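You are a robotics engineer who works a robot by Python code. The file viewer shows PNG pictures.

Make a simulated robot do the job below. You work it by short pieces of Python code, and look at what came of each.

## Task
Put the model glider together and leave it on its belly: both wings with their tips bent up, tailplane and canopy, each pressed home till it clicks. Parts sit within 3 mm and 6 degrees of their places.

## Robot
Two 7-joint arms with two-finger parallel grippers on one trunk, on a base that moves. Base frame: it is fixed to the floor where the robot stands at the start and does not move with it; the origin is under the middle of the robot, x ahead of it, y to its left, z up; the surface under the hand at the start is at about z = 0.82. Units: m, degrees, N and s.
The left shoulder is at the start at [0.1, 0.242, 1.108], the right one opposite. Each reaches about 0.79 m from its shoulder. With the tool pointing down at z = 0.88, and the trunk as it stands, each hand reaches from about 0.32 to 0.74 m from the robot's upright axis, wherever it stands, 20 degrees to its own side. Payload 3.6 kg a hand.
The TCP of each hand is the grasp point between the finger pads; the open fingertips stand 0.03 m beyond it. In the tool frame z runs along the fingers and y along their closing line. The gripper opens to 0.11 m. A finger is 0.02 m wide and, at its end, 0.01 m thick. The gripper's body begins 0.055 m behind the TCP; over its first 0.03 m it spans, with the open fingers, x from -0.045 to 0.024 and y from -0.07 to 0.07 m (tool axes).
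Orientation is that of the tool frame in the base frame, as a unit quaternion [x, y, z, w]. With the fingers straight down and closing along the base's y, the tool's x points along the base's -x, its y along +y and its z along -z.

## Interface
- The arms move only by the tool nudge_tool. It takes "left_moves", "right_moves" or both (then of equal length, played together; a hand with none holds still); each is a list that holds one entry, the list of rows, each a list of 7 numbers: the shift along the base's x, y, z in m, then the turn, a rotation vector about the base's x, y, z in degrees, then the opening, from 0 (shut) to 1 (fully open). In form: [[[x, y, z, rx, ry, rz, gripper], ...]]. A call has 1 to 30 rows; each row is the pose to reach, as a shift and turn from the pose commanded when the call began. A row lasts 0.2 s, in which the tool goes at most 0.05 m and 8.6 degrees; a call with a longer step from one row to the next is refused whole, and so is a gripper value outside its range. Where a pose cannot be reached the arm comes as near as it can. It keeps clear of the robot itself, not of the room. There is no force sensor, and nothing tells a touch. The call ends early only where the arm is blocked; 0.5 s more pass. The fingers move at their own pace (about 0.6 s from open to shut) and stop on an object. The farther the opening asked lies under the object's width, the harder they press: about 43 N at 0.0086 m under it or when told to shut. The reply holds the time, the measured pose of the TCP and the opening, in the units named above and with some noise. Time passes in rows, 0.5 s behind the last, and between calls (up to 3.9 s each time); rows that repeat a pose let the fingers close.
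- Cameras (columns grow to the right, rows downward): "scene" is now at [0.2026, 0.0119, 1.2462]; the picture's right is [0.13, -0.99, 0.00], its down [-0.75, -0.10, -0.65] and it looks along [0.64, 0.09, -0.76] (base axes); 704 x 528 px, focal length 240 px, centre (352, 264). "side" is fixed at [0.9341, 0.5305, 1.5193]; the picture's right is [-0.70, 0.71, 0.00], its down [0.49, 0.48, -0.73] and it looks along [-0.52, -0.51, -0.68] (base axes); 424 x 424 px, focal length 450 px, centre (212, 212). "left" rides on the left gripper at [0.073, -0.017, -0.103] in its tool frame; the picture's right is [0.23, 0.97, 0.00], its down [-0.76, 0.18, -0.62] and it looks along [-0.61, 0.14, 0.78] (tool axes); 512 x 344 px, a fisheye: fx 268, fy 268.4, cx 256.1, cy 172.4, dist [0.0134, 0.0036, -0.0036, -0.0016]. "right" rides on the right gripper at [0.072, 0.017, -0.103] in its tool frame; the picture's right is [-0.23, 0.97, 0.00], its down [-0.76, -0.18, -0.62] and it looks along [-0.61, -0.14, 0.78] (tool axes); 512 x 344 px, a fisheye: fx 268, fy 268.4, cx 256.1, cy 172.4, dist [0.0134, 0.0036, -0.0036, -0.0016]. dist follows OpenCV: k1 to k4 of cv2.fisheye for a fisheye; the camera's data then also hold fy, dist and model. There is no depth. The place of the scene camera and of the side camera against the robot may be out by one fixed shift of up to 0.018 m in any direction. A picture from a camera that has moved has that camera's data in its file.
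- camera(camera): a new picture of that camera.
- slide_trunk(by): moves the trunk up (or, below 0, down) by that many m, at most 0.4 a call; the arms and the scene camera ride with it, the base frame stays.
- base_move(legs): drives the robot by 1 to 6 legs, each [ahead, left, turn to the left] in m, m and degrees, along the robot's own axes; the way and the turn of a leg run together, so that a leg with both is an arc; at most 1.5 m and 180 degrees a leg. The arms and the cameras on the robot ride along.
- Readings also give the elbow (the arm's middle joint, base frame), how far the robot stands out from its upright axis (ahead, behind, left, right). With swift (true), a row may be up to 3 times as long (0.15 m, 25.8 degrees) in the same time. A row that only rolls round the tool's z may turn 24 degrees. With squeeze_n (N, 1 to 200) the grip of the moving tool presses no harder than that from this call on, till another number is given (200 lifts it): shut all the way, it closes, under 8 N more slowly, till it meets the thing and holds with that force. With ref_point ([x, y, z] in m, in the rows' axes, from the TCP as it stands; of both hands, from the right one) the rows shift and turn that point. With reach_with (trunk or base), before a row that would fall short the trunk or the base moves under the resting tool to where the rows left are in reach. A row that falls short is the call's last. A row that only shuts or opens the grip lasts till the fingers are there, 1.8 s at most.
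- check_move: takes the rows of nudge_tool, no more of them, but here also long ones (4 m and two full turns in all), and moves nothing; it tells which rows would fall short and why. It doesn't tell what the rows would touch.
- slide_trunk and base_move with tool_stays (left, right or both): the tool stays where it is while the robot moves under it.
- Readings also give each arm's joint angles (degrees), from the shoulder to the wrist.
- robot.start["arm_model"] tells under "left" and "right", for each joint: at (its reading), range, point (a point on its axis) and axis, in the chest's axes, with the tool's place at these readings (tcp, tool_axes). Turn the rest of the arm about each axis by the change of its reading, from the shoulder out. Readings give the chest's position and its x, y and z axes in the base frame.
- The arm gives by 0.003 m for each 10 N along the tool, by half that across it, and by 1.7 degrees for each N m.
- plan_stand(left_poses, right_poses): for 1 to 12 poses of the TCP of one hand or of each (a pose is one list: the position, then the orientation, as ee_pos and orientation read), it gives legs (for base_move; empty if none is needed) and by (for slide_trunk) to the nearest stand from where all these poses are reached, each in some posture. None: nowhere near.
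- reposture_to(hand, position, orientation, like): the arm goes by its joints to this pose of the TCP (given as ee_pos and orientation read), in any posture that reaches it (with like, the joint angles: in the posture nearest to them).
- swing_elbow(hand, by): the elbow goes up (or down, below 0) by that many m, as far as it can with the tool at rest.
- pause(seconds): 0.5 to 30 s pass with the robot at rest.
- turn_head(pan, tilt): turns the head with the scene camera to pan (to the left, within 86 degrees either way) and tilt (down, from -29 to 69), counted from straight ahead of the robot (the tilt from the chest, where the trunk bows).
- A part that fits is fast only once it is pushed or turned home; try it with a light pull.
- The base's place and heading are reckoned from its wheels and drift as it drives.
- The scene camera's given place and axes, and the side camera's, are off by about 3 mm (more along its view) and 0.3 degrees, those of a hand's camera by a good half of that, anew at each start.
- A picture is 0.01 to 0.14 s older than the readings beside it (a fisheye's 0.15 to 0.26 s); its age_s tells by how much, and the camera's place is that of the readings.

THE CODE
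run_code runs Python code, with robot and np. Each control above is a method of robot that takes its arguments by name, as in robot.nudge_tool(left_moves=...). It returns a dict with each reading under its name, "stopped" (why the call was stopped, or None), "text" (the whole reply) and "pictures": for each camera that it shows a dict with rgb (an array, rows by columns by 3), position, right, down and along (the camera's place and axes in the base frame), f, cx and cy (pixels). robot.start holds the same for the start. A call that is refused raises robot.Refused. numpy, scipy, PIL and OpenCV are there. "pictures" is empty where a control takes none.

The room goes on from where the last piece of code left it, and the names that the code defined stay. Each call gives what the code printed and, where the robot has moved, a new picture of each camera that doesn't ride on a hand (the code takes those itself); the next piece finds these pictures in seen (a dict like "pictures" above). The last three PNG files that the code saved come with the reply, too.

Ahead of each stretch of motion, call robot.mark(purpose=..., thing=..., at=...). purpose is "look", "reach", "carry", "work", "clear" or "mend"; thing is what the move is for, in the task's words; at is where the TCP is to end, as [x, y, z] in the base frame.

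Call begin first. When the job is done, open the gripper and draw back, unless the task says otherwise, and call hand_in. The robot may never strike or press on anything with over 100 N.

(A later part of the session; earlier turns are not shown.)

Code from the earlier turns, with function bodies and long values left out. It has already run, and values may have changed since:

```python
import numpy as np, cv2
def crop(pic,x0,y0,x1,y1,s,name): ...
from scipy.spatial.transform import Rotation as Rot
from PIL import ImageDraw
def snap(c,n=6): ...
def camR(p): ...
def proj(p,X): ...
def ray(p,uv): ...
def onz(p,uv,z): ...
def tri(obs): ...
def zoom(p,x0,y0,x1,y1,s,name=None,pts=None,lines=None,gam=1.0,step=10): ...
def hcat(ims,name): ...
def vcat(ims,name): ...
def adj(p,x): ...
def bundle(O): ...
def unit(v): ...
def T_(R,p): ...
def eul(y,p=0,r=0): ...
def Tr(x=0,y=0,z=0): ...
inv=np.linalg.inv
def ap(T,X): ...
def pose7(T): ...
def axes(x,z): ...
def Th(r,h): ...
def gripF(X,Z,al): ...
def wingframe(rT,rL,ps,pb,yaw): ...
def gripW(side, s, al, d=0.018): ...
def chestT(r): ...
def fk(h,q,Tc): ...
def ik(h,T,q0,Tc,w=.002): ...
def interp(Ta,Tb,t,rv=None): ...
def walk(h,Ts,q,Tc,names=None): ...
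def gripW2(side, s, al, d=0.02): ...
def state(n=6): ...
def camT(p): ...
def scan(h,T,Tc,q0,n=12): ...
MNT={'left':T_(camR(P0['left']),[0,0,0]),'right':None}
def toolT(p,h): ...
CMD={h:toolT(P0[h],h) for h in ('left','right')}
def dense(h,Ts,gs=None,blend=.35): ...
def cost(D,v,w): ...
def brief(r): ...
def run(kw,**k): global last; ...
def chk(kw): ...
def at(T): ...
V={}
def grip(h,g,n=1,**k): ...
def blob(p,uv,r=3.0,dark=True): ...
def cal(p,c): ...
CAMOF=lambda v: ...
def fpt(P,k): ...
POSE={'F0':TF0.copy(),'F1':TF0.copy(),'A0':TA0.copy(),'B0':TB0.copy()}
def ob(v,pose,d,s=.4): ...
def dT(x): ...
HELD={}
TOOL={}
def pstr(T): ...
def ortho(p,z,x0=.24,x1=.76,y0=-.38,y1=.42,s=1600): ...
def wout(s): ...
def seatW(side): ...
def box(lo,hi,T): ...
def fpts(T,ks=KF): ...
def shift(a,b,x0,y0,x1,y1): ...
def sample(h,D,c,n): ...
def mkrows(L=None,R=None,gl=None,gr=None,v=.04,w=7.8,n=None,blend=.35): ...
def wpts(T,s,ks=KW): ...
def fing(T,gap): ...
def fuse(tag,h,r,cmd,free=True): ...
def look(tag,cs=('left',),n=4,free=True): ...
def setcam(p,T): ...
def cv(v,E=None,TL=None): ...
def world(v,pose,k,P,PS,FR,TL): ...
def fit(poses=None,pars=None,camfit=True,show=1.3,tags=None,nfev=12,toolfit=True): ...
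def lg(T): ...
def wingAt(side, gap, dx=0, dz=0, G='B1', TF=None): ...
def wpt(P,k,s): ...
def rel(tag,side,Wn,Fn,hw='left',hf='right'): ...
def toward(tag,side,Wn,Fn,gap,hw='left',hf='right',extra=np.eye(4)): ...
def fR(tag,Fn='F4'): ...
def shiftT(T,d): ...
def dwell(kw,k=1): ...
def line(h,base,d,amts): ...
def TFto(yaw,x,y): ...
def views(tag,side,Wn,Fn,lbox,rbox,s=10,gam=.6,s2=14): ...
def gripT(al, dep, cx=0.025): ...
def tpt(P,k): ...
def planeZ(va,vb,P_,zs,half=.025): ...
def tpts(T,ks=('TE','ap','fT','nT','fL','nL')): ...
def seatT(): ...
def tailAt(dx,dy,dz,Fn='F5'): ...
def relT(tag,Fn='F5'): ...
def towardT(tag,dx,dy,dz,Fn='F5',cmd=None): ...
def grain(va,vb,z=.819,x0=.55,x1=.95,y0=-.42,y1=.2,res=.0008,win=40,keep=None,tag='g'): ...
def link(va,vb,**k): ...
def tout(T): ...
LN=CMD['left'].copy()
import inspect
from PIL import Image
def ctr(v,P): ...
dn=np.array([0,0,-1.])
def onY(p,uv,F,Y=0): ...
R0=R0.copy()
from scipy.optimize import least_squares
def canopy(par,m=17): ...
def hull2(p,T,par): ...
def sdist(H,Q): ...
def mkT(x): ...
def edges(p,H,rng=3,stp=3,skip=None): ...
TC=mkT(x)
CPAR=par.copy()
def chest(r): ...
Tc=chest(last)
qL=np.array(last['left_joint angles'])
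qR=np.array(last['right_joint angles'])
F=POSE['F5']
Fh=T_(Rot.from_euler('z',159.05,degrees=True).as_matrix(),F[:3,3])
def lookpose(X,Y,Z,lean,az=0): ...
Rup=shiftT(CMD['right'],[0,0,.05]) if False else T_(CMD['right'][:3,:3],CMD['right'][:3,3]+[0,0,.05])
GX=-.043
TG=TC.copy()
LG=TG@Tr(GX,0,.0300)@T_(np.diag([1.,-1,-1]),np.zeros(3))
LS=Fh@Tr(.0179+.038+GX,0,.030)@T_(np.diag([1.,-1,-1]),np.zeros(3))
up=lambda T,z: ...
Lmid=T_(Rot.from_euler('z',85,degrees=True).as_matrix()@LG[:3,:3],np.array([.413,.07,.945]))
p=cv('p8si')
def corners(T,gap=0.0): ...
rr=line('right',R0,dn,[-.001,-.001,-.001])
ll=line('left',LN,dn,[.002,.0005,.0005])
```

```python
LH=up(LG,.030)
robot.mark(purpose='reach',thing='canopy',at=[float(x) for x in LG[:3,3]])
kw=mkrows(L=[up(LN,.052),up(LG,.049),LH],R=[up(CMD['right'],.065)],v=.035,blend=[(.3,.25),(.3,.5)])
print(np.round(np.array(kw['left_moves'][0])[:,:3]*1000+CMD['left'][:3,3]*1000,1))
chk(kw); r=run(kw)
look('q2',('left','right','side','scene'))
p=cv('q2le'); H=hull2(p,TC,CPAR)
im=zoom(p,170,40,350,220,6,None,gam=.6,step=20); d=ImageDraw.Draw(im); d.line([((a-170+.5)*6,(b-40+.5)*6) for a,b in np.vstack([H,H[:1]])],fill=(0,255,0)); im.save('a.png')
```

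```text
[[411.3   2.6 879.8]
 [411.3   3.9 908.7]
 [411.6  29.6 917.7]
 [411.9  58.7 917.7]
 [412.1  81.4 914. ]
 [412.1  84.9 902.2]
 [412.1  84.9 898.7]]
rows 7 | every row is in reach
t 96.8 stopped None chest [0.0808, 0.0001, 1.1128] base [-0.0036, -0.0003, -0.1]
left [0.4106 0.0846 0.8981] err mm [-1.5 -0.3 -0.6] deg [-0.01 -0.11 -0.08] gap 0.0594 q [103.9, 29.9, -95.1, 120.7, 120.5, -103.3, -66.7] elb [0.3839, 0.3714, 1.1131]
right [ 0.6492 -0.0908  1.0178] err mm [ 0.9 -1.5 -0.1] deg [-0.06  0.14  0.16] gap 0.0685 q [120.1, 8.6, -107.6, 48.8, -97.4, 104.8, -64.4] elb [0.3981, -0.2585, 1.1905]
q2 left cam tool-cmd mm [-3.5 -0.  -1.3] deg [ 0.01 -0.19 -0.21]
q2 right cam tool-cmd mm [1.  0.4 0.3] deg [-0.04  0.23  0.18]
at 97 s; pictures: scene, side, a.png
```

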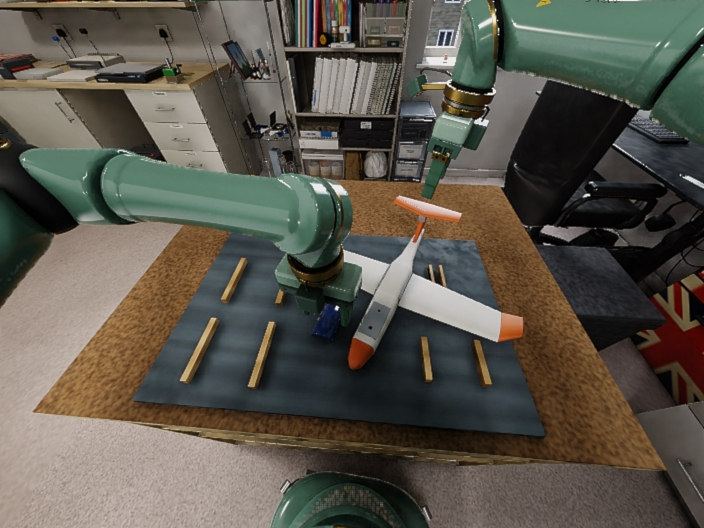

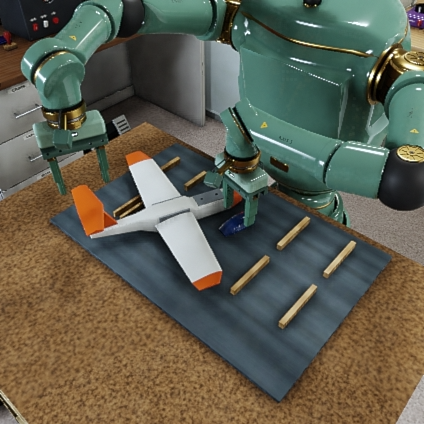

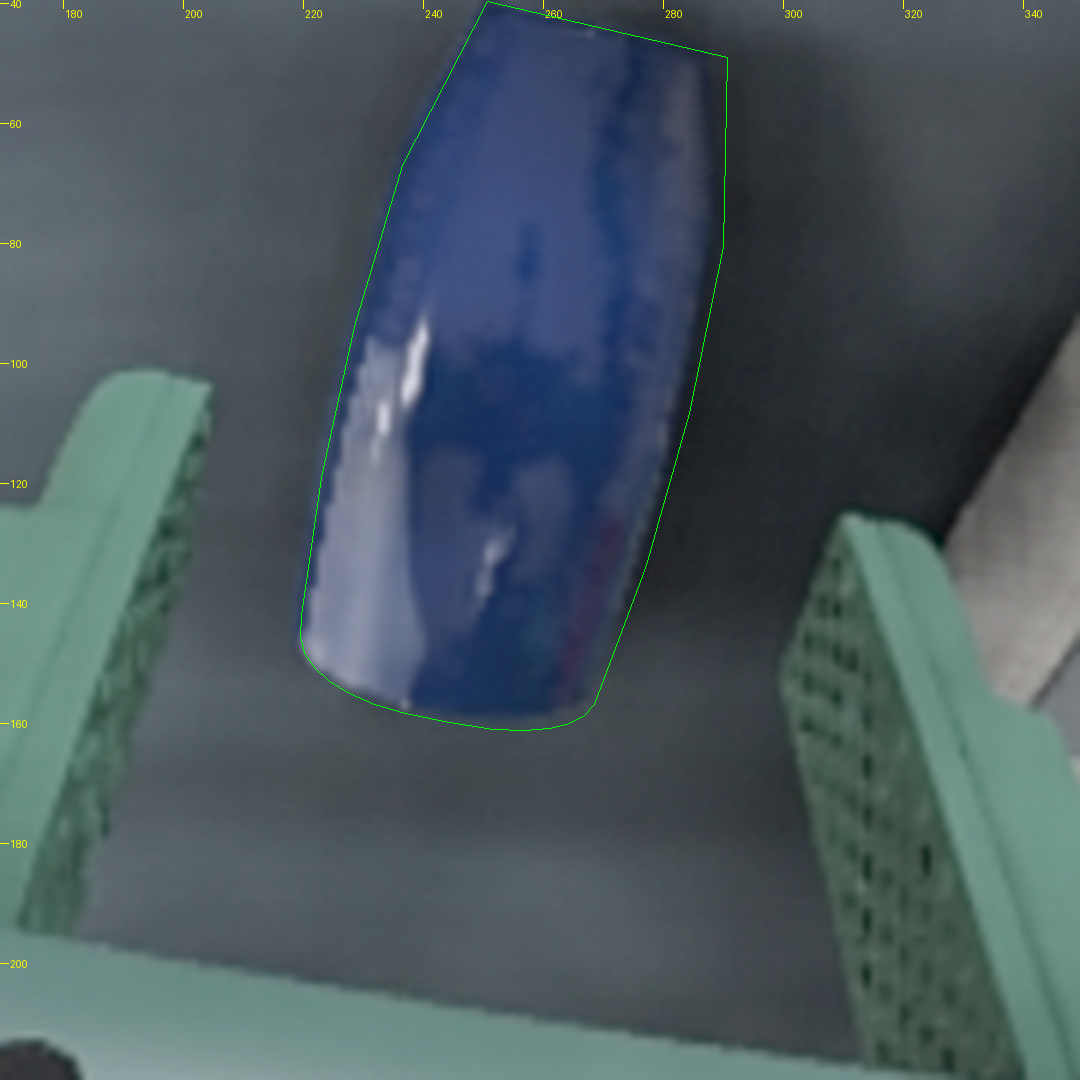

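```python
LG2=T_(LG[:3,:3],LG[:3,3]+[.0015,.0006,.0008])
robot.mark(purpose='reach',thing='canopy',at=[float(x) for x in LG2[:3,3]])
r=run({'left_moves':[line('left',LG2,dn,[-.020,-.008,-.002,0])]})
look('q3',('left','side','scene'))
p=cv('q3le'); H=hull2(p,TC,CPAR)
im=zoom(p,170,40,350,220,6,None,gam=.6,step=20); d=ImageDraw.Draw(im); d.line([((a-170+.5)*6,(b-40+.5)*6) for a,b in np.vstack([H,H[:1]])],fill=(0,255,0)); im.save('a.png')
def fitC(v,T0,skip=None,sig=(.003,.003,.003,.03,.01,.01),its=3,rng=3):
    p=cv(v); z=np.zeros(6)
    for it in range(its):
        E=edges(p,hull2(p,T0@dT(z),CPAR),rng=rng,skip=skip)
        z=least_squares(lambda z:np.r_[sdist(hull2(p,T0@dT(z),CPAR),E)/.5,z/np.array([sig[0],sig[1],sig[2],sig[5],sig[4],sig[3]])],z,x_scale=[1e-3]*3+[.01]*3,loss='soft_l1').x
    return T0@dT(z),E
for v in ('q2le','q3le'):
    Tn,E=fitC(v,TC); print(v,pstr(Tn),'| in tool',pstr(inv(TOOL[(v[:2],'left')])@Tn),len(E))
```

```text
t 97.8 stopped None chest [0.0809, -0.0001, 1.1128] base [-0.0036, -0.0003, -0.1]
left [0.4126 0.0844 0.8679] err mm [-1.  -1.1 -1.6] deg [ 0.1  -0.12 -0.08] gap 0.0594 q [99.6, 29.7, -96.4, 119.6, 115.0, -101.9, -67.8] elb [0.3841, 0.3715, 1.0916]
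right [ 0.649  -0.091   1.0179] err mm [ 0.7 -1.7  0. ] deg [-0.06  0.14  0.16] gap 0.0685 q [120.2, 8.6, -107.5, 48.9, -97.4, 104.8, -64.3] elb [0.3981, -0.2585, 1.1905]
q3 left cam tool-cmd mm [-2.4 -1.2 -1.5] deg [ 0.03 -0.1  -0.1 ]
q2le [453.   78.5 830.4] ypr [-9.05  3.71  0.72] | in tool [42.7 -1.1 67.8] ypr [  -0.93   -3.8  -179.3 ] 104
q3le [454.   78.  835.4] ypr [-9.64  2.03  1.49] | in tool [41.9 -0.4 33.3] ypr [  -0.32   -2.08 -178.55] 119
at 98 s; pictures: scene, side, a.png
```

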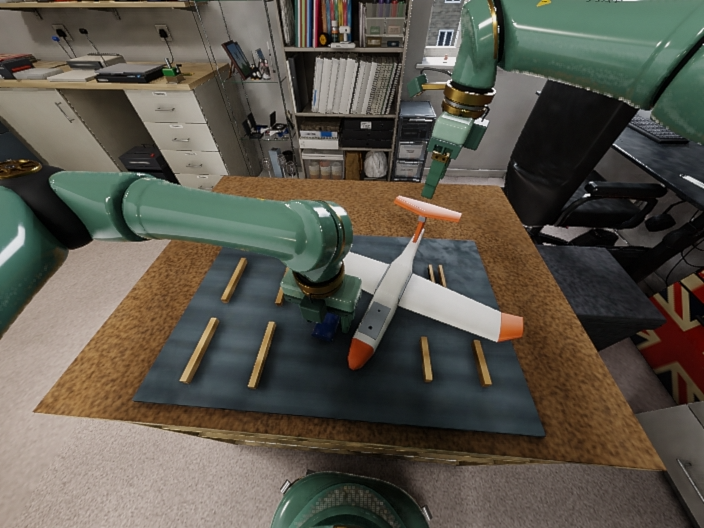

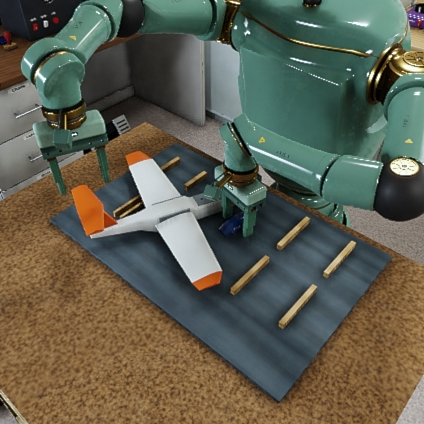

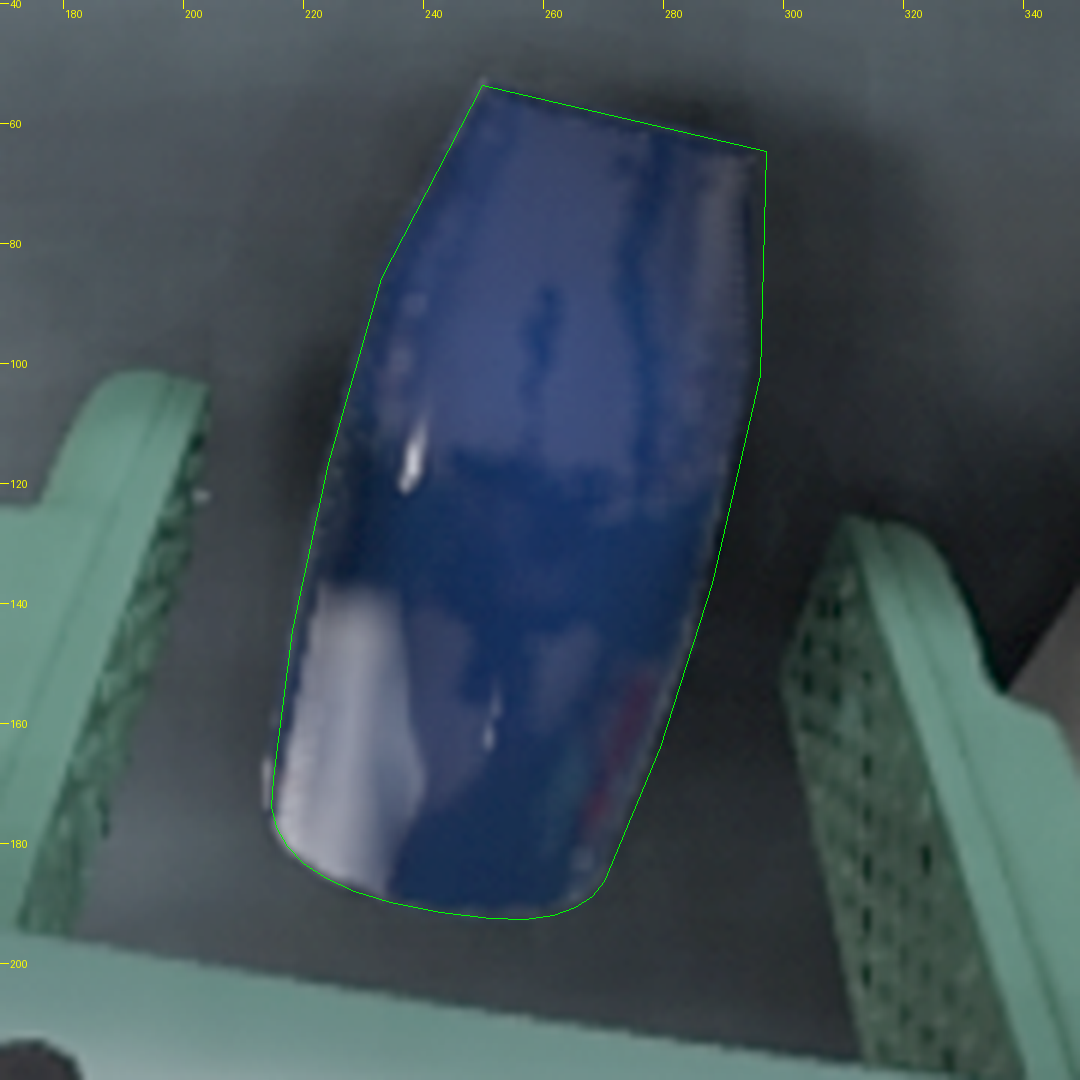

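```python
robot.mark(purpose='reach',thing='canopy',at=[float(x) for x in LG2[:3,3]+[0,0,.0007]])
r=run({'left_moves':[[[0,.0003,.0007,0,0,0,.42],[0,.0003,.0007,0,0,0,0.]]]})
look('q4',('left','side','scene'),free=False)
p=cv('q4le'); H=hull2(p,TC,CPAR)
im=zoom(p,170,40,350,220,6,None,gam=.6,step=20); d=ImageDraw.Draw(im); d.line([((a-170+.5)*6,(b-40+.5)*6) for a,b in np.vstack([H,H[:1]])],fill=(0,255,0)); im.save('a.png')
print(shift(V['q3le'],V['q4le'],235,48,302,95))
```

```text
t 99.2 stopped None chest [0.0809, -0.0001, 1.1128] base [-0.0036, -0.0003, -0.1]
left [0.412  0.0851 0.8693] err mm [-1.6 -0.7 -0.9] deg [-0.    0.   -0.08] gap 0.0365 q [99.6, 29.8, -96.3, 119.7, 115.1, -101.9, -67.9] elb [0.3846, 0.3679, 1.0895]
right [ 0.649  -0.091   1.0178] err mm [ 0.7 -1.7 -0.1] deg [-0.06  0.14  0.16] gap 0.0685 q [120.1, 8.6, -107.5, 48.9, -97.4, 104.7, -64.3] elb [0.3981, -0.2585, 1.1905]
q4 left cam tool-cmd mm [-3.6 -1.3 -2.2] deg [ 0.06 -0.08 -0.18]
[ 0.4006 -1.1418]
at 99 s; pictures: scene, side, a.png
```

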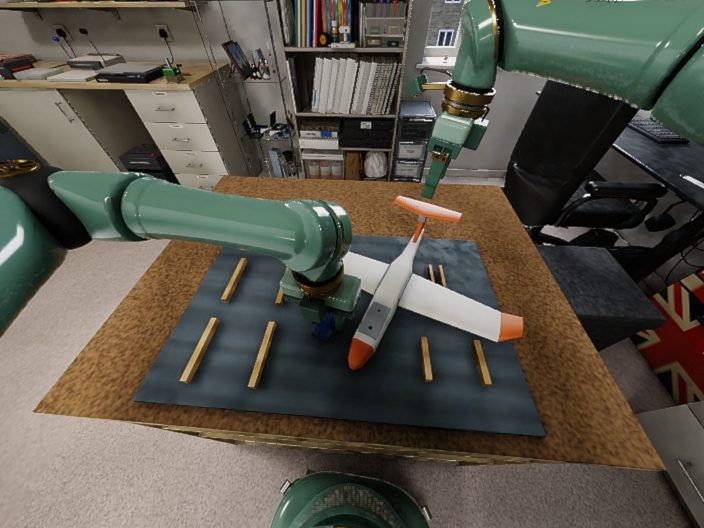

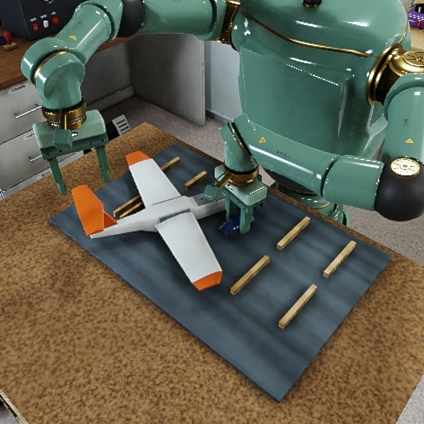

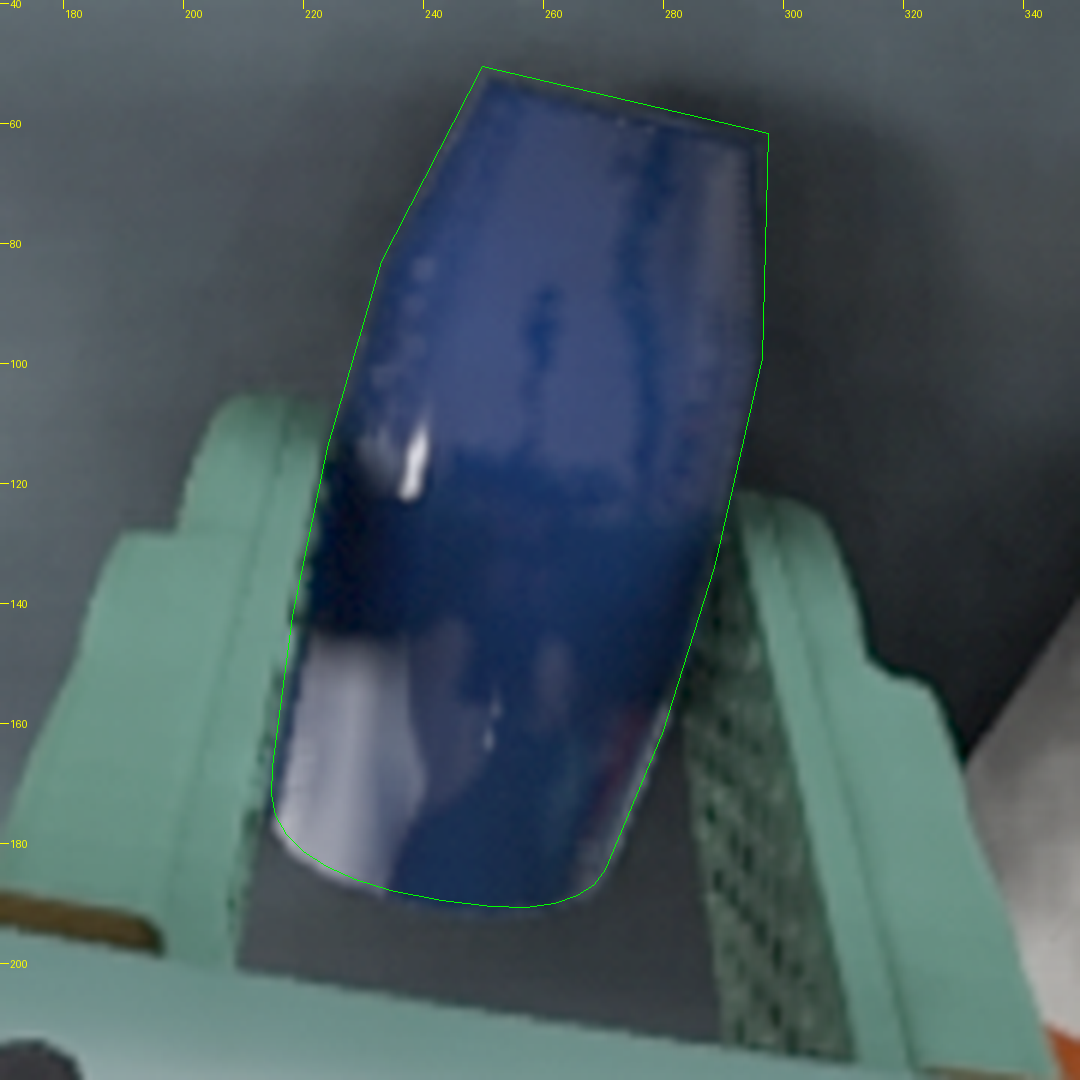

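```python
Rz=lambda a:Rot.from_euler('z',a,degrees=True).as_matrix()
L0=CMD['left'].copy()
LHv=up(LS,.036)
La=T_(Rz(6)@L0[:3,:3],L0[:3,3]+[0,0,.045])
Lb=T_(Rz(85)@L0[:3,:3],np.array([.414,.058,.942]))
RL=lookpose(.003,.24,.062,50,17)
Ra=T_(Rz(-72)@Rot.from_rotvec([0,0,0]).as_matrix()@CMD['right'][:3,:3],np.array([.52,-.125,1.025]))
Rb=interp(Ra,RL,.85); Rb[:3,3]=RL[:3,3]+[.012,-.003,.06]
kw=mkrows(L=[La,Lb,LHv],R=[Ra,Rb,RL],gr=[.85,1,1],w=8.1,v=.035)
chk(kw)
qL=np.array(last['left_joint angles']); qR=np.array(last['right_joint angles'])
def poses(kw,h): return [T_(Rot.from_rotvec(x[3:6],degrees=True).as_matrix()@CMD[h][:3,:3],CMD[h][:3,3]+x[:3]) for x in kw[h+'_moves'][0]]
PL,PR=poses(kw,'left'),poses(kw,'right')
for i,(a,b) in enumerate(zip(PL,PR)):
    cr=corners(b,.11); cl=corners(a,.0365); cl[16:,:]=ap(a,np.array([[x,y,z] for x in(.055,.1) for y in(.008,-.042) for z in(-.085,-.135)]))
    print(i,pstr(a),'|',pstr(b),'| Rlow %.0f'%(cr[:,2].min()*1000),'LR %.0f'%(np.linalg.norm(cr[:,None]-cl[None],axis=2).min()*1000))
walk('right',PR[::4]+[PR[-1]],qR,chest(last))
```

```text
rows 24 | every row is in reach
0 [413.6  85.8 887.2] ypr [ -7.64   0.   180.  ] | [ 641.3  -91.3 1018.3] ypr [  64.91   -4.95 -179.54] | Rlow 987 LR 140
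1 [413.7  84.5 910.1] ypr [ -1.06   0.   180.  ] | [ 627.2  -95.2 1019.1] ypr [  57.     -4.95 -179.54] | Rlow 988 LR 137
2 [413.7  81.9 916.8] ypr [  6.8   0.  180. ] | [ 613.1  -99.1 1019.8] ypr [  49.09   -4.95 -179.54] | Rlow 989 LR 137
3 [413.7  79.2 921. ] ypr [ 14.66   0.   180.  ] | [ 599.  -103.  1020.6] ypr [  41.18   -4.95 -179.54] | Rlow 989 LR 123
4 [413.8  76.5 924.2] ypr [ 22.52   0.   180.  ] | [ 584.9 -106.9 1021.4] ypr [  33.28   -4.95 -179.54] | Rlow 990 LR 112
5 [413.8  73.7 926.8] ypr [ 30.38   0.   180.  ] | [ 570.8 -110.9 1022.2] ypr [  25.37   -4.95 -179.54] | Rlow 991 LR 105
6 [413.8  70.9 929.5] ypr [ 38.24  -0.   180.  ] | [ 556.7 -114.6 1022.8] ypr [  17.45   -4.86 -179.41] | Rlow 991 LR 101
7 [413.9  68.2 932.2] ypr [ 46.1   0.  180. ] | [ 542.4 -117.5 1022.6] ypr [   9.55   -4.25 -178.66] | Rlow 990 LR 89
8 [413.9  65.3 934.7] ypr [ 53.96   0.   180.  ] | [ 528.3 -119.5 1021.6] ypr [   1.77   -2.97 -177.37] | Rlow 988 LR 79
9 [414.1  62.  936.7] ypr [ 61.82   0.   180.  ] | [ 514.3 -120.6 1019.7] ypr [  -5.75   -0.96 -175.73] | Rlow 985 LR 71
10 [414.3  58.3 938.2] ypr [  69.68    0.   -180.  ] | [ 500.6 -120.8 1017.1] ypr [ -12.94    1.76 -173.91] | Rlow 980 LR 60
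11 [414.6  54.2 939.2] ypr [ 77.54   0.   180.  ] | [ 487.3 -120.3 1013.9] ypr [ -19.72    5.14 -172.05] | Rlow 974 LR 54
12 [414.9  49.8 939.8] ypr [ 85.4   0.  180. ] | [ 474.4 -119.2 1010.2] ypr [ -26.11    9.12 -170.27] | Rlow 969 LR 52
13 [415.3  45.  940. ] ypr [ 93.26   0.   180.  ] | [ 461.8 -117.6 1006.1] ypr [ -32.2    13.53 -168.74] | Rlow 963 LR 56
14 [415.8  39.8 939.7] ypr [ 101.12    0.   -180.  ] | [ 449.3 -116.  1002. ] ypr [ -38.29   18.08 -167.66] | Rlow 958 LR 63
15 [416.4  34.3 939. ] ypr [ 108.98    0.   -180.  ] | [ 436.7 -114.4  998. ] ypr [ -44.48   22.71 -167.08] | Rlow 954 LR 72
16 [416.9  28.9 938.4] ypr [116.84   0.   180.  ] | [ 424.2 -112.8  993.8] ypr [ -50.85   27.38 -167.04] | Rlow 950 LR 83
17 [417.5  23.4 937.7] ypr [ 124.7    0.  -180. ] | [ 411.8 -111.2  989. ] ypr [ -57.52   32.02 -167.62] | Rlow 947 LR 69
18 [418.   17.9 937. ] ypr [132.56   0.   180.  ] | [ 399.6 -109.6  983.2] ypr [ -64.62   36.57 -168.88] | Rlow 944 LR 52
19 [418.6  12.4 936.3] ypr [140.42   0.   180.  ] | [ 387.9 -108.   975.3] ypr [ -72.31   40.94 -170.97] | Rlow 939 LR 38
20 [419.2   6.9 935.6] ypr [148.28   0.   180.  ] | [ 377.7 -106.5  961.6] ypr [ -80.77   45.05 -174.01] | Rlow 929 LR 40
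21 [419.6   2.5 935.1] ypr [154.57   0.   180.  ] | [ 372.7 -105.2  937.5] ypr [ -88.22   48.05 -177.23] | Rlow 908 LR 39
22 [419.8   0.  934.8] ypr [158.11   0.   180.  ] | [ 369.9 -104.5  923.6] ypr [ -92.71   49.61 -179.38] | Rlow 896 LR 40
23 [419.9  -0.6 934.7] ypr [ 159.05    0.   -180.  ] | [ 369.1 -104.3  919.9] ypr [ -93.95   50.   -180.  ] | Rlow 893 LR 40
right 0 [ 121.   11. -107.   54.  -98.  103.  -57.] err 0.0/0.0 elb [ 0.4  -0.27  1.2 ] wr [ 0.64 -0.11  1.21]
right 1 [ 124.   23. -104.   79. -102.  101.  -10.] err 0.0/0.0 elb [ 0.38 -0.34  1.21] wr [ 0.57 -0.12  1.21]
right 2 [ 125.   30. -101.   96. -105.  102.   30.] err 0.0/0.0 elb [ 0.37 -0.37  1.21] wr [ 0.52 -0.13  1.21]
right 3 [118.  39. -93. 107. -99.  99.  64.] err 0.0/0.0 elb [ 0.35 -0.42  1.18] wr [ 0.49 -0.16  1.2 ]
right 4 [106.  51. -85. 120. -91.  84.  98.] err 0.0/0.0 elb [ 0.32 -0.46  1.13] wr [ 0.44 -0.21  1.16]
right 5 [ 92.  63. -81. 136. -93.  59. 134.] err 0.0/0.0 elb [ 0.26 -0.51  1.08] wr [ 0.38 -0.24  1.1 ]
right 6 [  84.   66.  -85.  139. -100.   46.  146.] err 0.0/0.0 elb [ 0.25 -0.52  1.06] wr [ 0.36 -0.25  1.04]
at 99 s; pictures: scene, side
```

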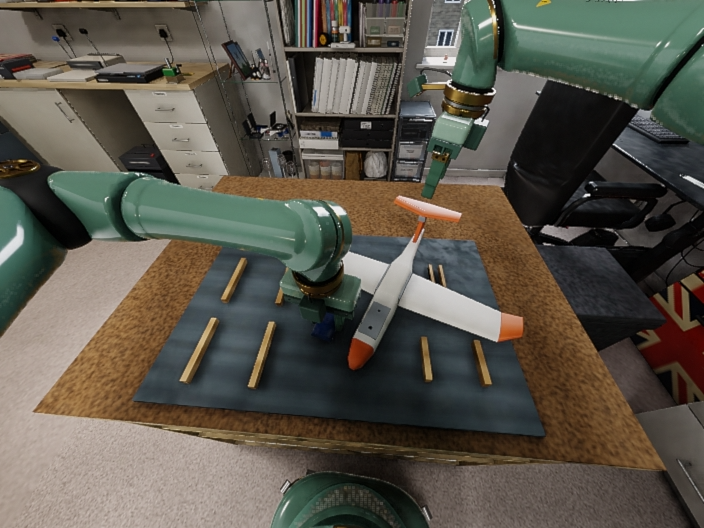

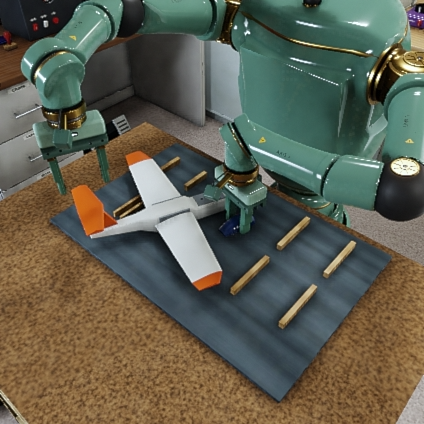

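```python
RL=lookpose(.003,.248,.062,50,18)
Ra=T_(Rz(-72)@CMD['right'][:3,:3],np.array([.52,-.15,1.025]))
Rb=interp(Ra,RL,.85); Rb[:3,3]=RL[:3,3]+[.012,-.012,.06]
kw=mkrows(L=[La,Lb,LHv],R=[Ra,Rb,RL],gr=[.85,1,1],w=8.1,v=.035)
c=chk(kw)
if 'every row is in reach' in c['text']:
    robot.mark(purpose='carry',thing='canopy',at=[float(x) for x in LHv[:3,3]])
    r=run(kw)
    look('q5',('left','right','side','scene'))
    Image.fromarray(V['q5ri']['rgb']).resize((1536,1032),Image.LANCZOS).save('a.png')
    Image.fromarray(V['q5le']['rgb']).resize((1536,1032),Image.LANCZOS).save('b.png')
```

```text
rows 24 | every row is in reach
t 104.6 stopped None chest [0.0814, -0.0007, 1.111] base [-0.0036, -0.0003, -0.1]
left [ 0.4197 -0.0007  0.9338] err mm [-0.2 -0.1 -0.9] deg [ 0.15  0.2  -0.03] gap 0.0365 q [135.1, 6.1, -119.7, 107.7, 136.5, -69.6, 83.3] elb [0.3726, 0.2496, 1.2603]
right [ 0.3643 -0.1135  0.9191] err mm [ 0.2 -2.1 -0.8] deg [-0.06 -0.    0.09] gap 0.1094 q [86.7, 68.3, -87.6, 139.3, -96.1, 45.4, 142.6] elb [0.2365, -0.5213, 1.0677]
q5 left cam tool-cmd mm [-0.5 -0.8  0.4] deg [ 0.04  0.19 -0.34]
q5 right cam tool-cmd mm [-0.4 -0.9  1.7] deg [ 0.12 -0.15  0.03]
at 105 s; pictures: scene, side, a.png, b.png
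```

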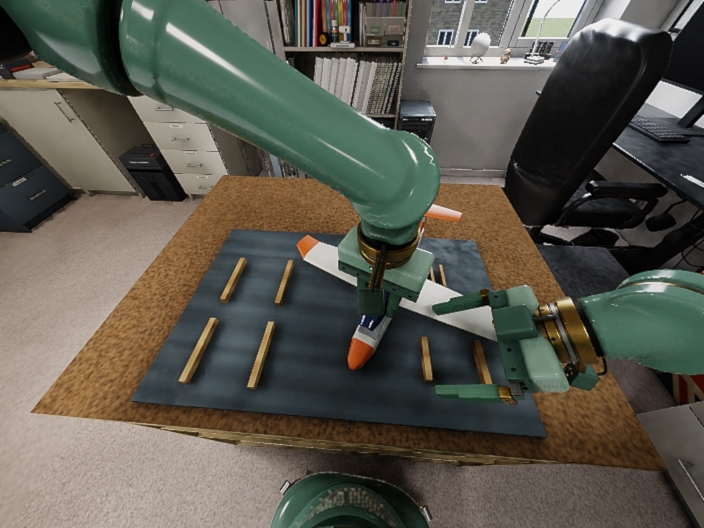

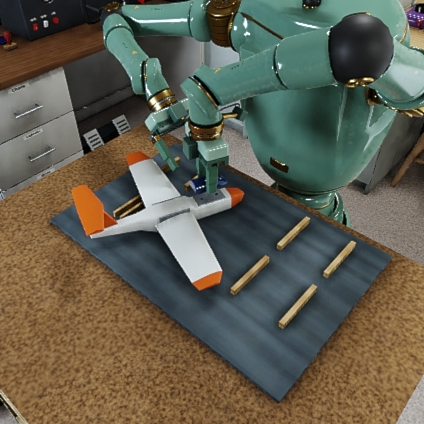

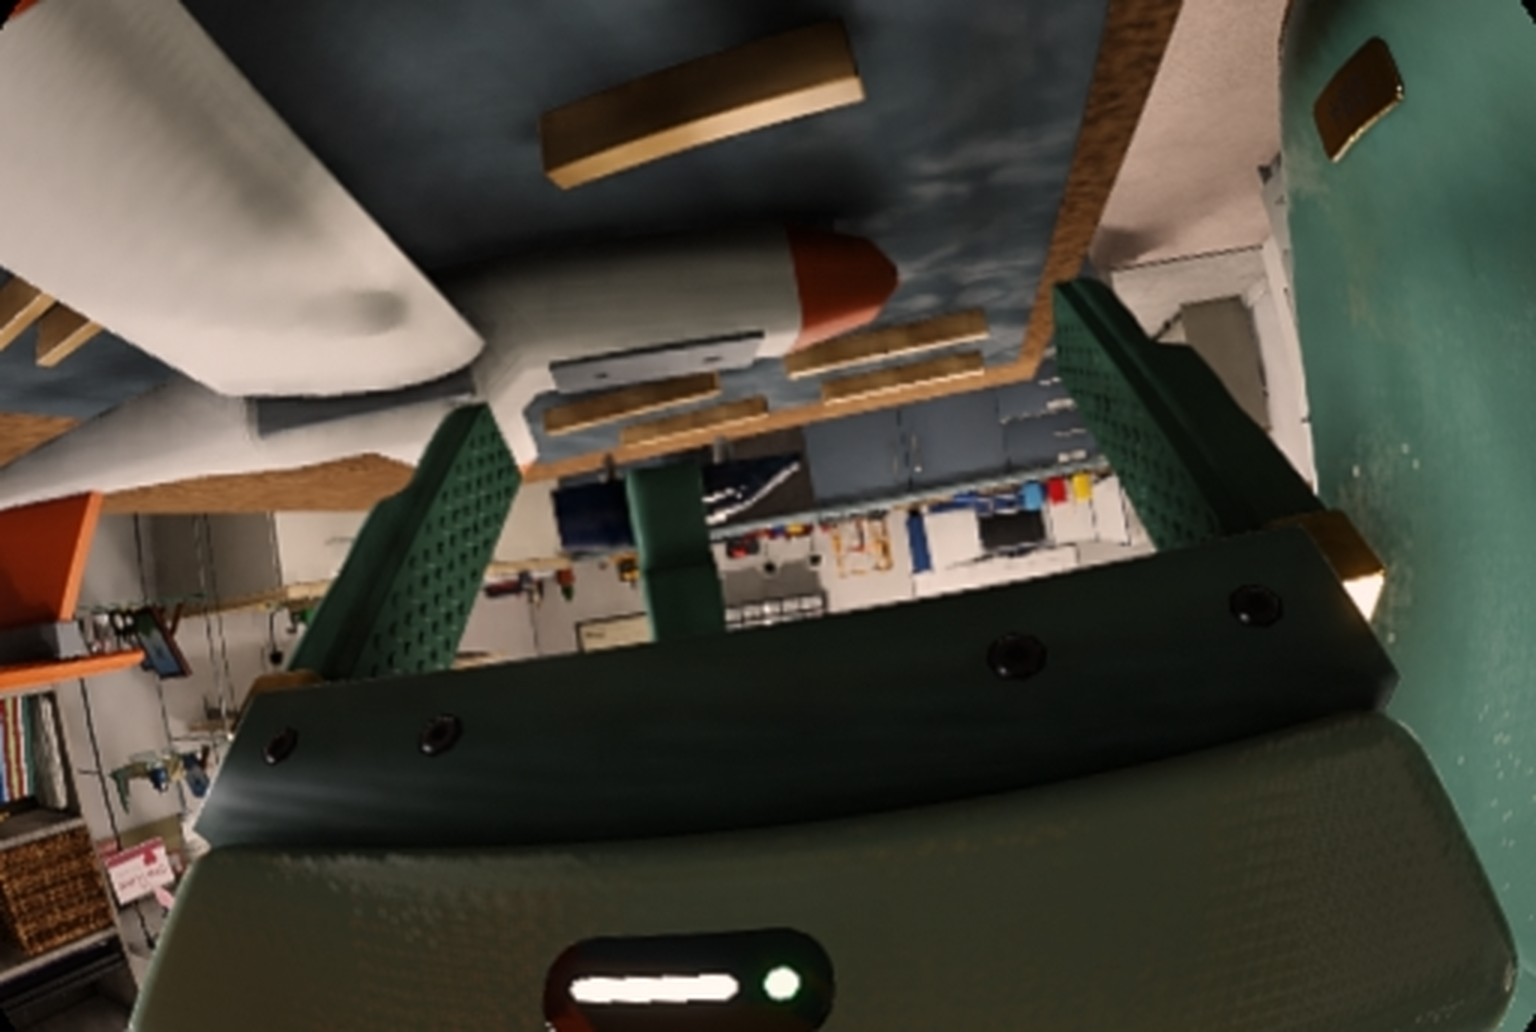

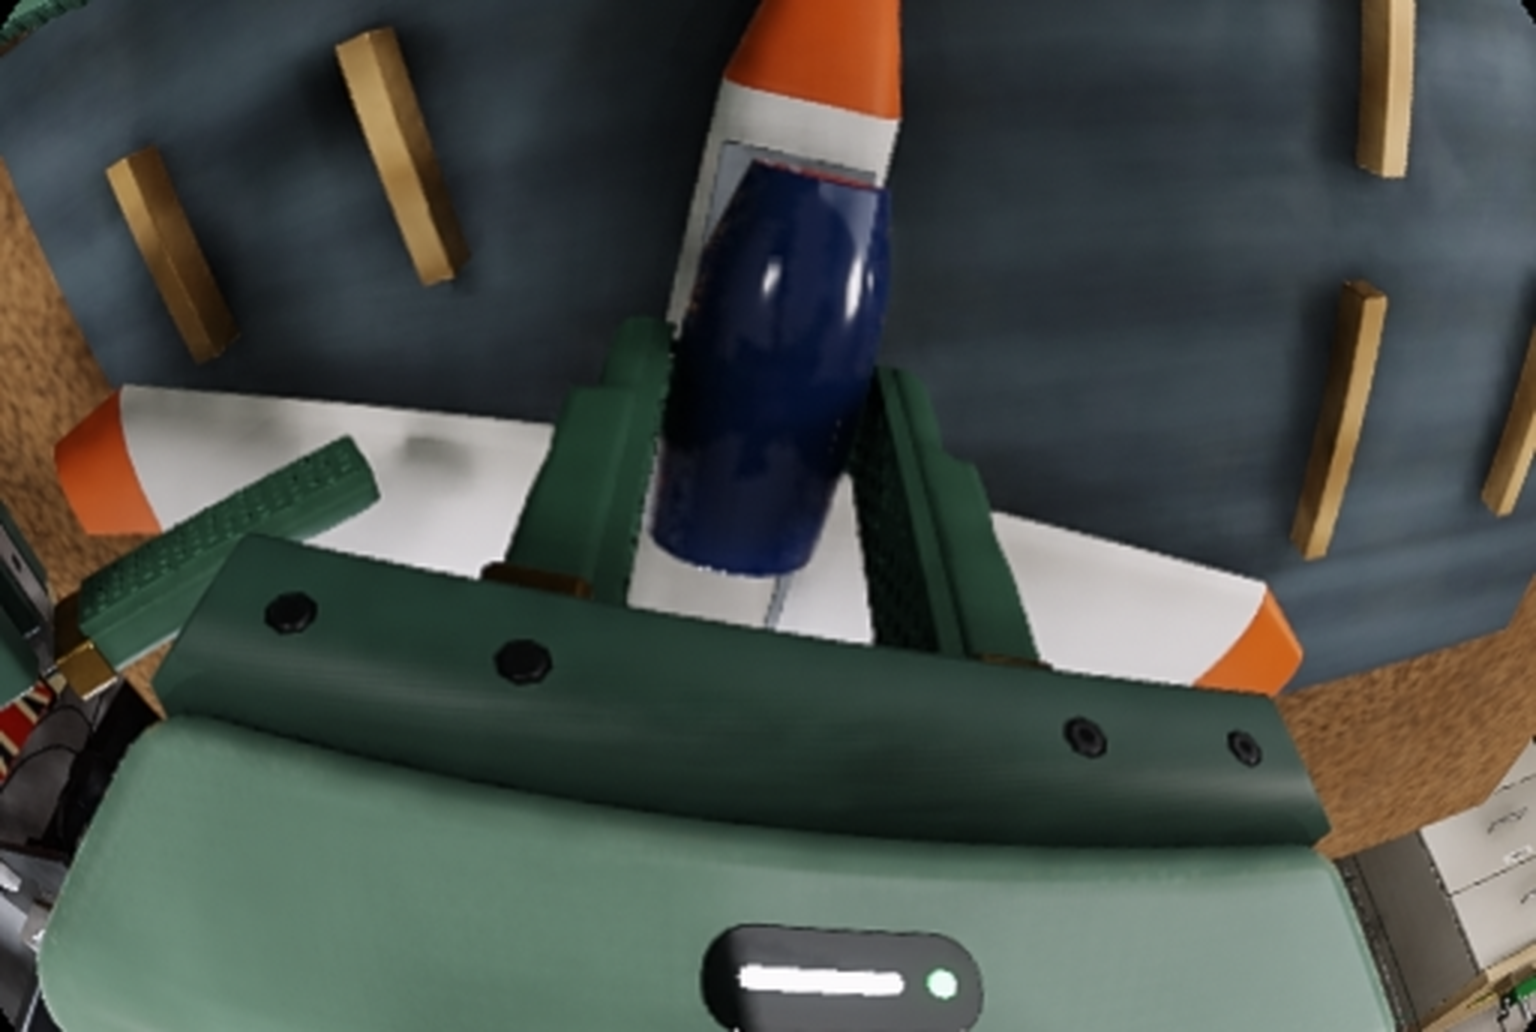

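```python
V['q5ri']=snap('right',10); V['q5le']=snap('left',8)
p=cv('q5ri')
pl=ap(POSE['F5'],np.array([[-.0148,.0168,0],[.0505,.0168,0],[.0505,-.0168,0],[-.0148,-.0168,0],[0,0,0],[.0358,0,0]]))
print(np.round(proj(p,pl),1).tolist())
zoom(p,175,102,275,188,15,'a.png',gam=.6,step=5,pts=pl)
p=cv('q5le'); print(np.round(proj(p,pl),1).tolist())
zoom(p,225,15,310,85,14,'b.png',gam=.7,step=5,pts=pl)
print('in-hand shift',shift(V['q4le'],V['q5le'],235,48,302,95))
```

```text
[[181.4, 122.2], [253.6, 111.8], [248.5, 120.9], [185.0, 130.3], [198.7, 124.1], [235.9, 118.6]]
[[224.6, 133.7], [242.5, 47.0], [294.0, 58.9], [268.9, 142.1], [251.2, 120.6], [263.1, 73.7]]
Traceback (most recent call last):
  File "code104", line 9, in <module>
    print('in-hand shift',shift(V['q4le'],V['q5le'],235,48,302,95))
                          ~~~~~^^^^^^^^^^^^^^^^^^^^^^^^^^^^^^^^^^^
  File "code26", line 7, in shift
    w=np.eye(2,3,dtype=np.float32); cv2.findTransformECC(A,B,w,cv2.MOTION_TRANSLATION); return w[:,2]
                                    ~~~~~~~~~~~~~~~~~~~~^^^^^^^^^^^^^^^^^^^^^^^^^^^^^^
cv2.error: OpenCV(4.12.0) /io/opencv/modules/video/src/ecc.cpp:589: error: (-7:Iterations do not converge) The algorithm stopped before its convergence. The correlation is going to be minimized. Images may be uncorrelated or non-overlapped in function 'findTransformECC'
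at 105 s; pictures: a.png, b.png
```

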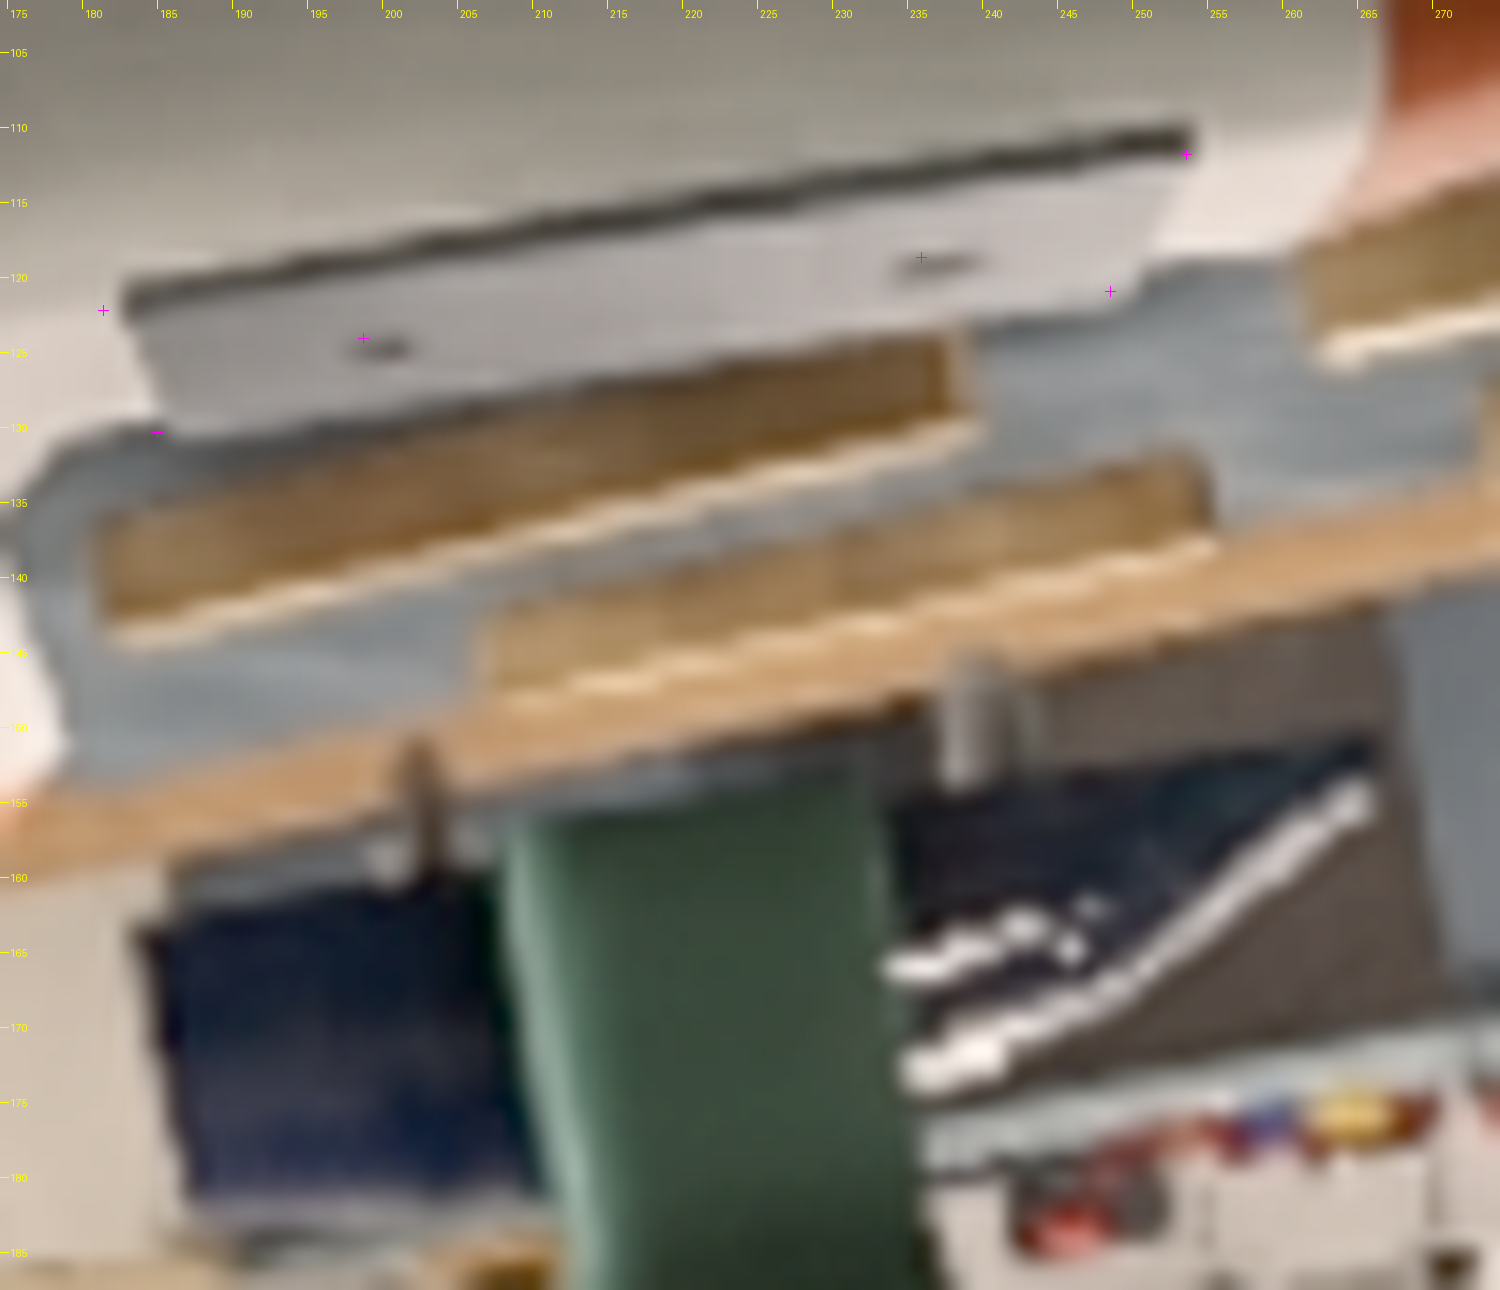

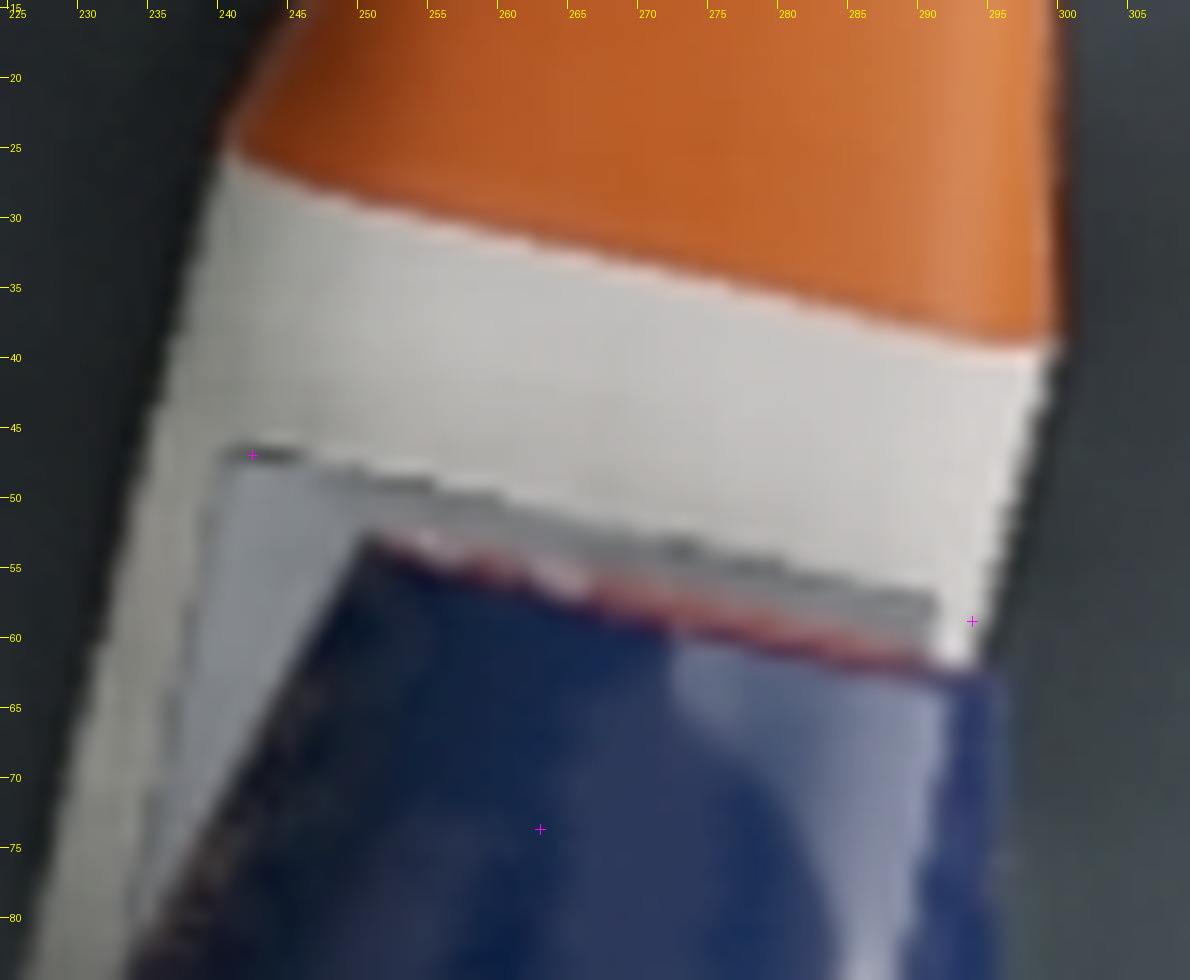

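```python
F=POSE['F5']; pr=cv('q5ri'); pl_=cv('q5le')
for n_,uv in dict(hs=(199.9,124.7),hb=(237.3,119.1),ps_tip=(202.3,150.8),ps=(202.7,156.5),ps_base=(203.0,159.8),pb_tip=(239.5,145),pb=(240.1,151),pb_base=(240.3,153.7)).items():
    print(n_,np.round(onY(pr,uv,F)*1000,1))
for n_,uv,Y in [('canopy rear base',(183.2,163.5),.0183),('canopy front',(266,150.5),.012),('finger tip r',(208,156.2),.028),('finger tip f',(232,152.6),.028)]:
    print(n_,np.round(onY(pr,uv,F,Y)*1000,1))
# left view
Tl=TOOL[('q5','left')]
def inF(P): return np.round(ap(inv(F),np.array(P))*1000,2)
a=onz(pl_,(240.4,46.9),F[2,3]); b=onz(pl_,(291.4,57.6),F[2,3]); print('plate corners',inF(a),inF(b),inF((a+b)/2))
zc=Tl[2,3]-.0301
a=onz(pl_,(250.4,52.3),zc); b=onz(pl_,(296.2,62.5),zc); print('canopy corners',inF(a),inF(b),inF((a+b)/2))
# canopy pose in hand with z, pitch, roll held
CH0=Tr(.042,0,.0301)@T_(np.diag([1.,-1,-1]),np.zeros(3))
for v in ('q4le','q5le'):
    Tt=TOOL[(v[:2],'left')]
    Tn,E=fitC(v,Tt@CH0,skip=lambda q:100<q[1]<165,sig=(.003,.003,.0003,.03,.003,.003),rng=2.5)
    print(v,'in tool',pstr(inv(Tt)@Tn),'in F',pstr(inv(F)@Tn),len(E))
print('tool in F',pstr(inv(F)@Tl))
H=hull2(pl_,Tn,CPAR); im=zoom(pl_,190,30,320,210,7,None,gam=.6,step=20); d=ImageDraw.Draw(im); d.line([((a-190+.5)*7,(b-30+.5)*7) for a,b in np.vstack([H,H[:1]])],fill=(0,255,0))
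for a,b in E: d.ellipse([(a-190+.5)*7-2,(b-30+.5)*7-2,(a-190+.5)*7+2,(b-30+.5)*7+2],fill=(255,0,0))
im.save('a.png')
```

```text
hs [1.  0.  0.8]
hb [37.  -0.   0.6]
ps_tip [-0.3  0.  25.8]
ps [-0.8  0.  31.1]
ps_base [-1.   0.  34.2]
pb_tip [35.   0.  25.8]
pb [34.6 -0.  31.5]
pb_base [34.4  0.  34.1]
canopy rear base [-18.1  18.3  36.6]
canopy front [56.6 12.  36.1]
finger tip r [ 4. 28. 35.]
finger tip f [24.1 28.  35.2]
plate corners [50.29 18.12 -0.16] [ 50.93 -14.95   0.01] [50.61  1.59 -0.07]
canopy corners [56.26 12.64 35.63] [ 56.59 -11.15  35.74] [56.42  0.75 35.68]
q4le in tool [42.8 -0.4 30.6] ypr [  -0.46   -0.6  -179.96] in F [  9.7 -85.3 -30.2] ypr [-168.63    0.44    0.34] 78
q5le in tool [42.6 -0.  30.9] ypr [   0.3    -0.06 -179.98] in F [55.7  0.4 35. ] ypr [-0.41  0.01 -0.28] 77
tool in F [13.1  0.6 65.8] ypr [ -0.11  -0.05 179.7 ]
at 105 s; pictures: a.png
```

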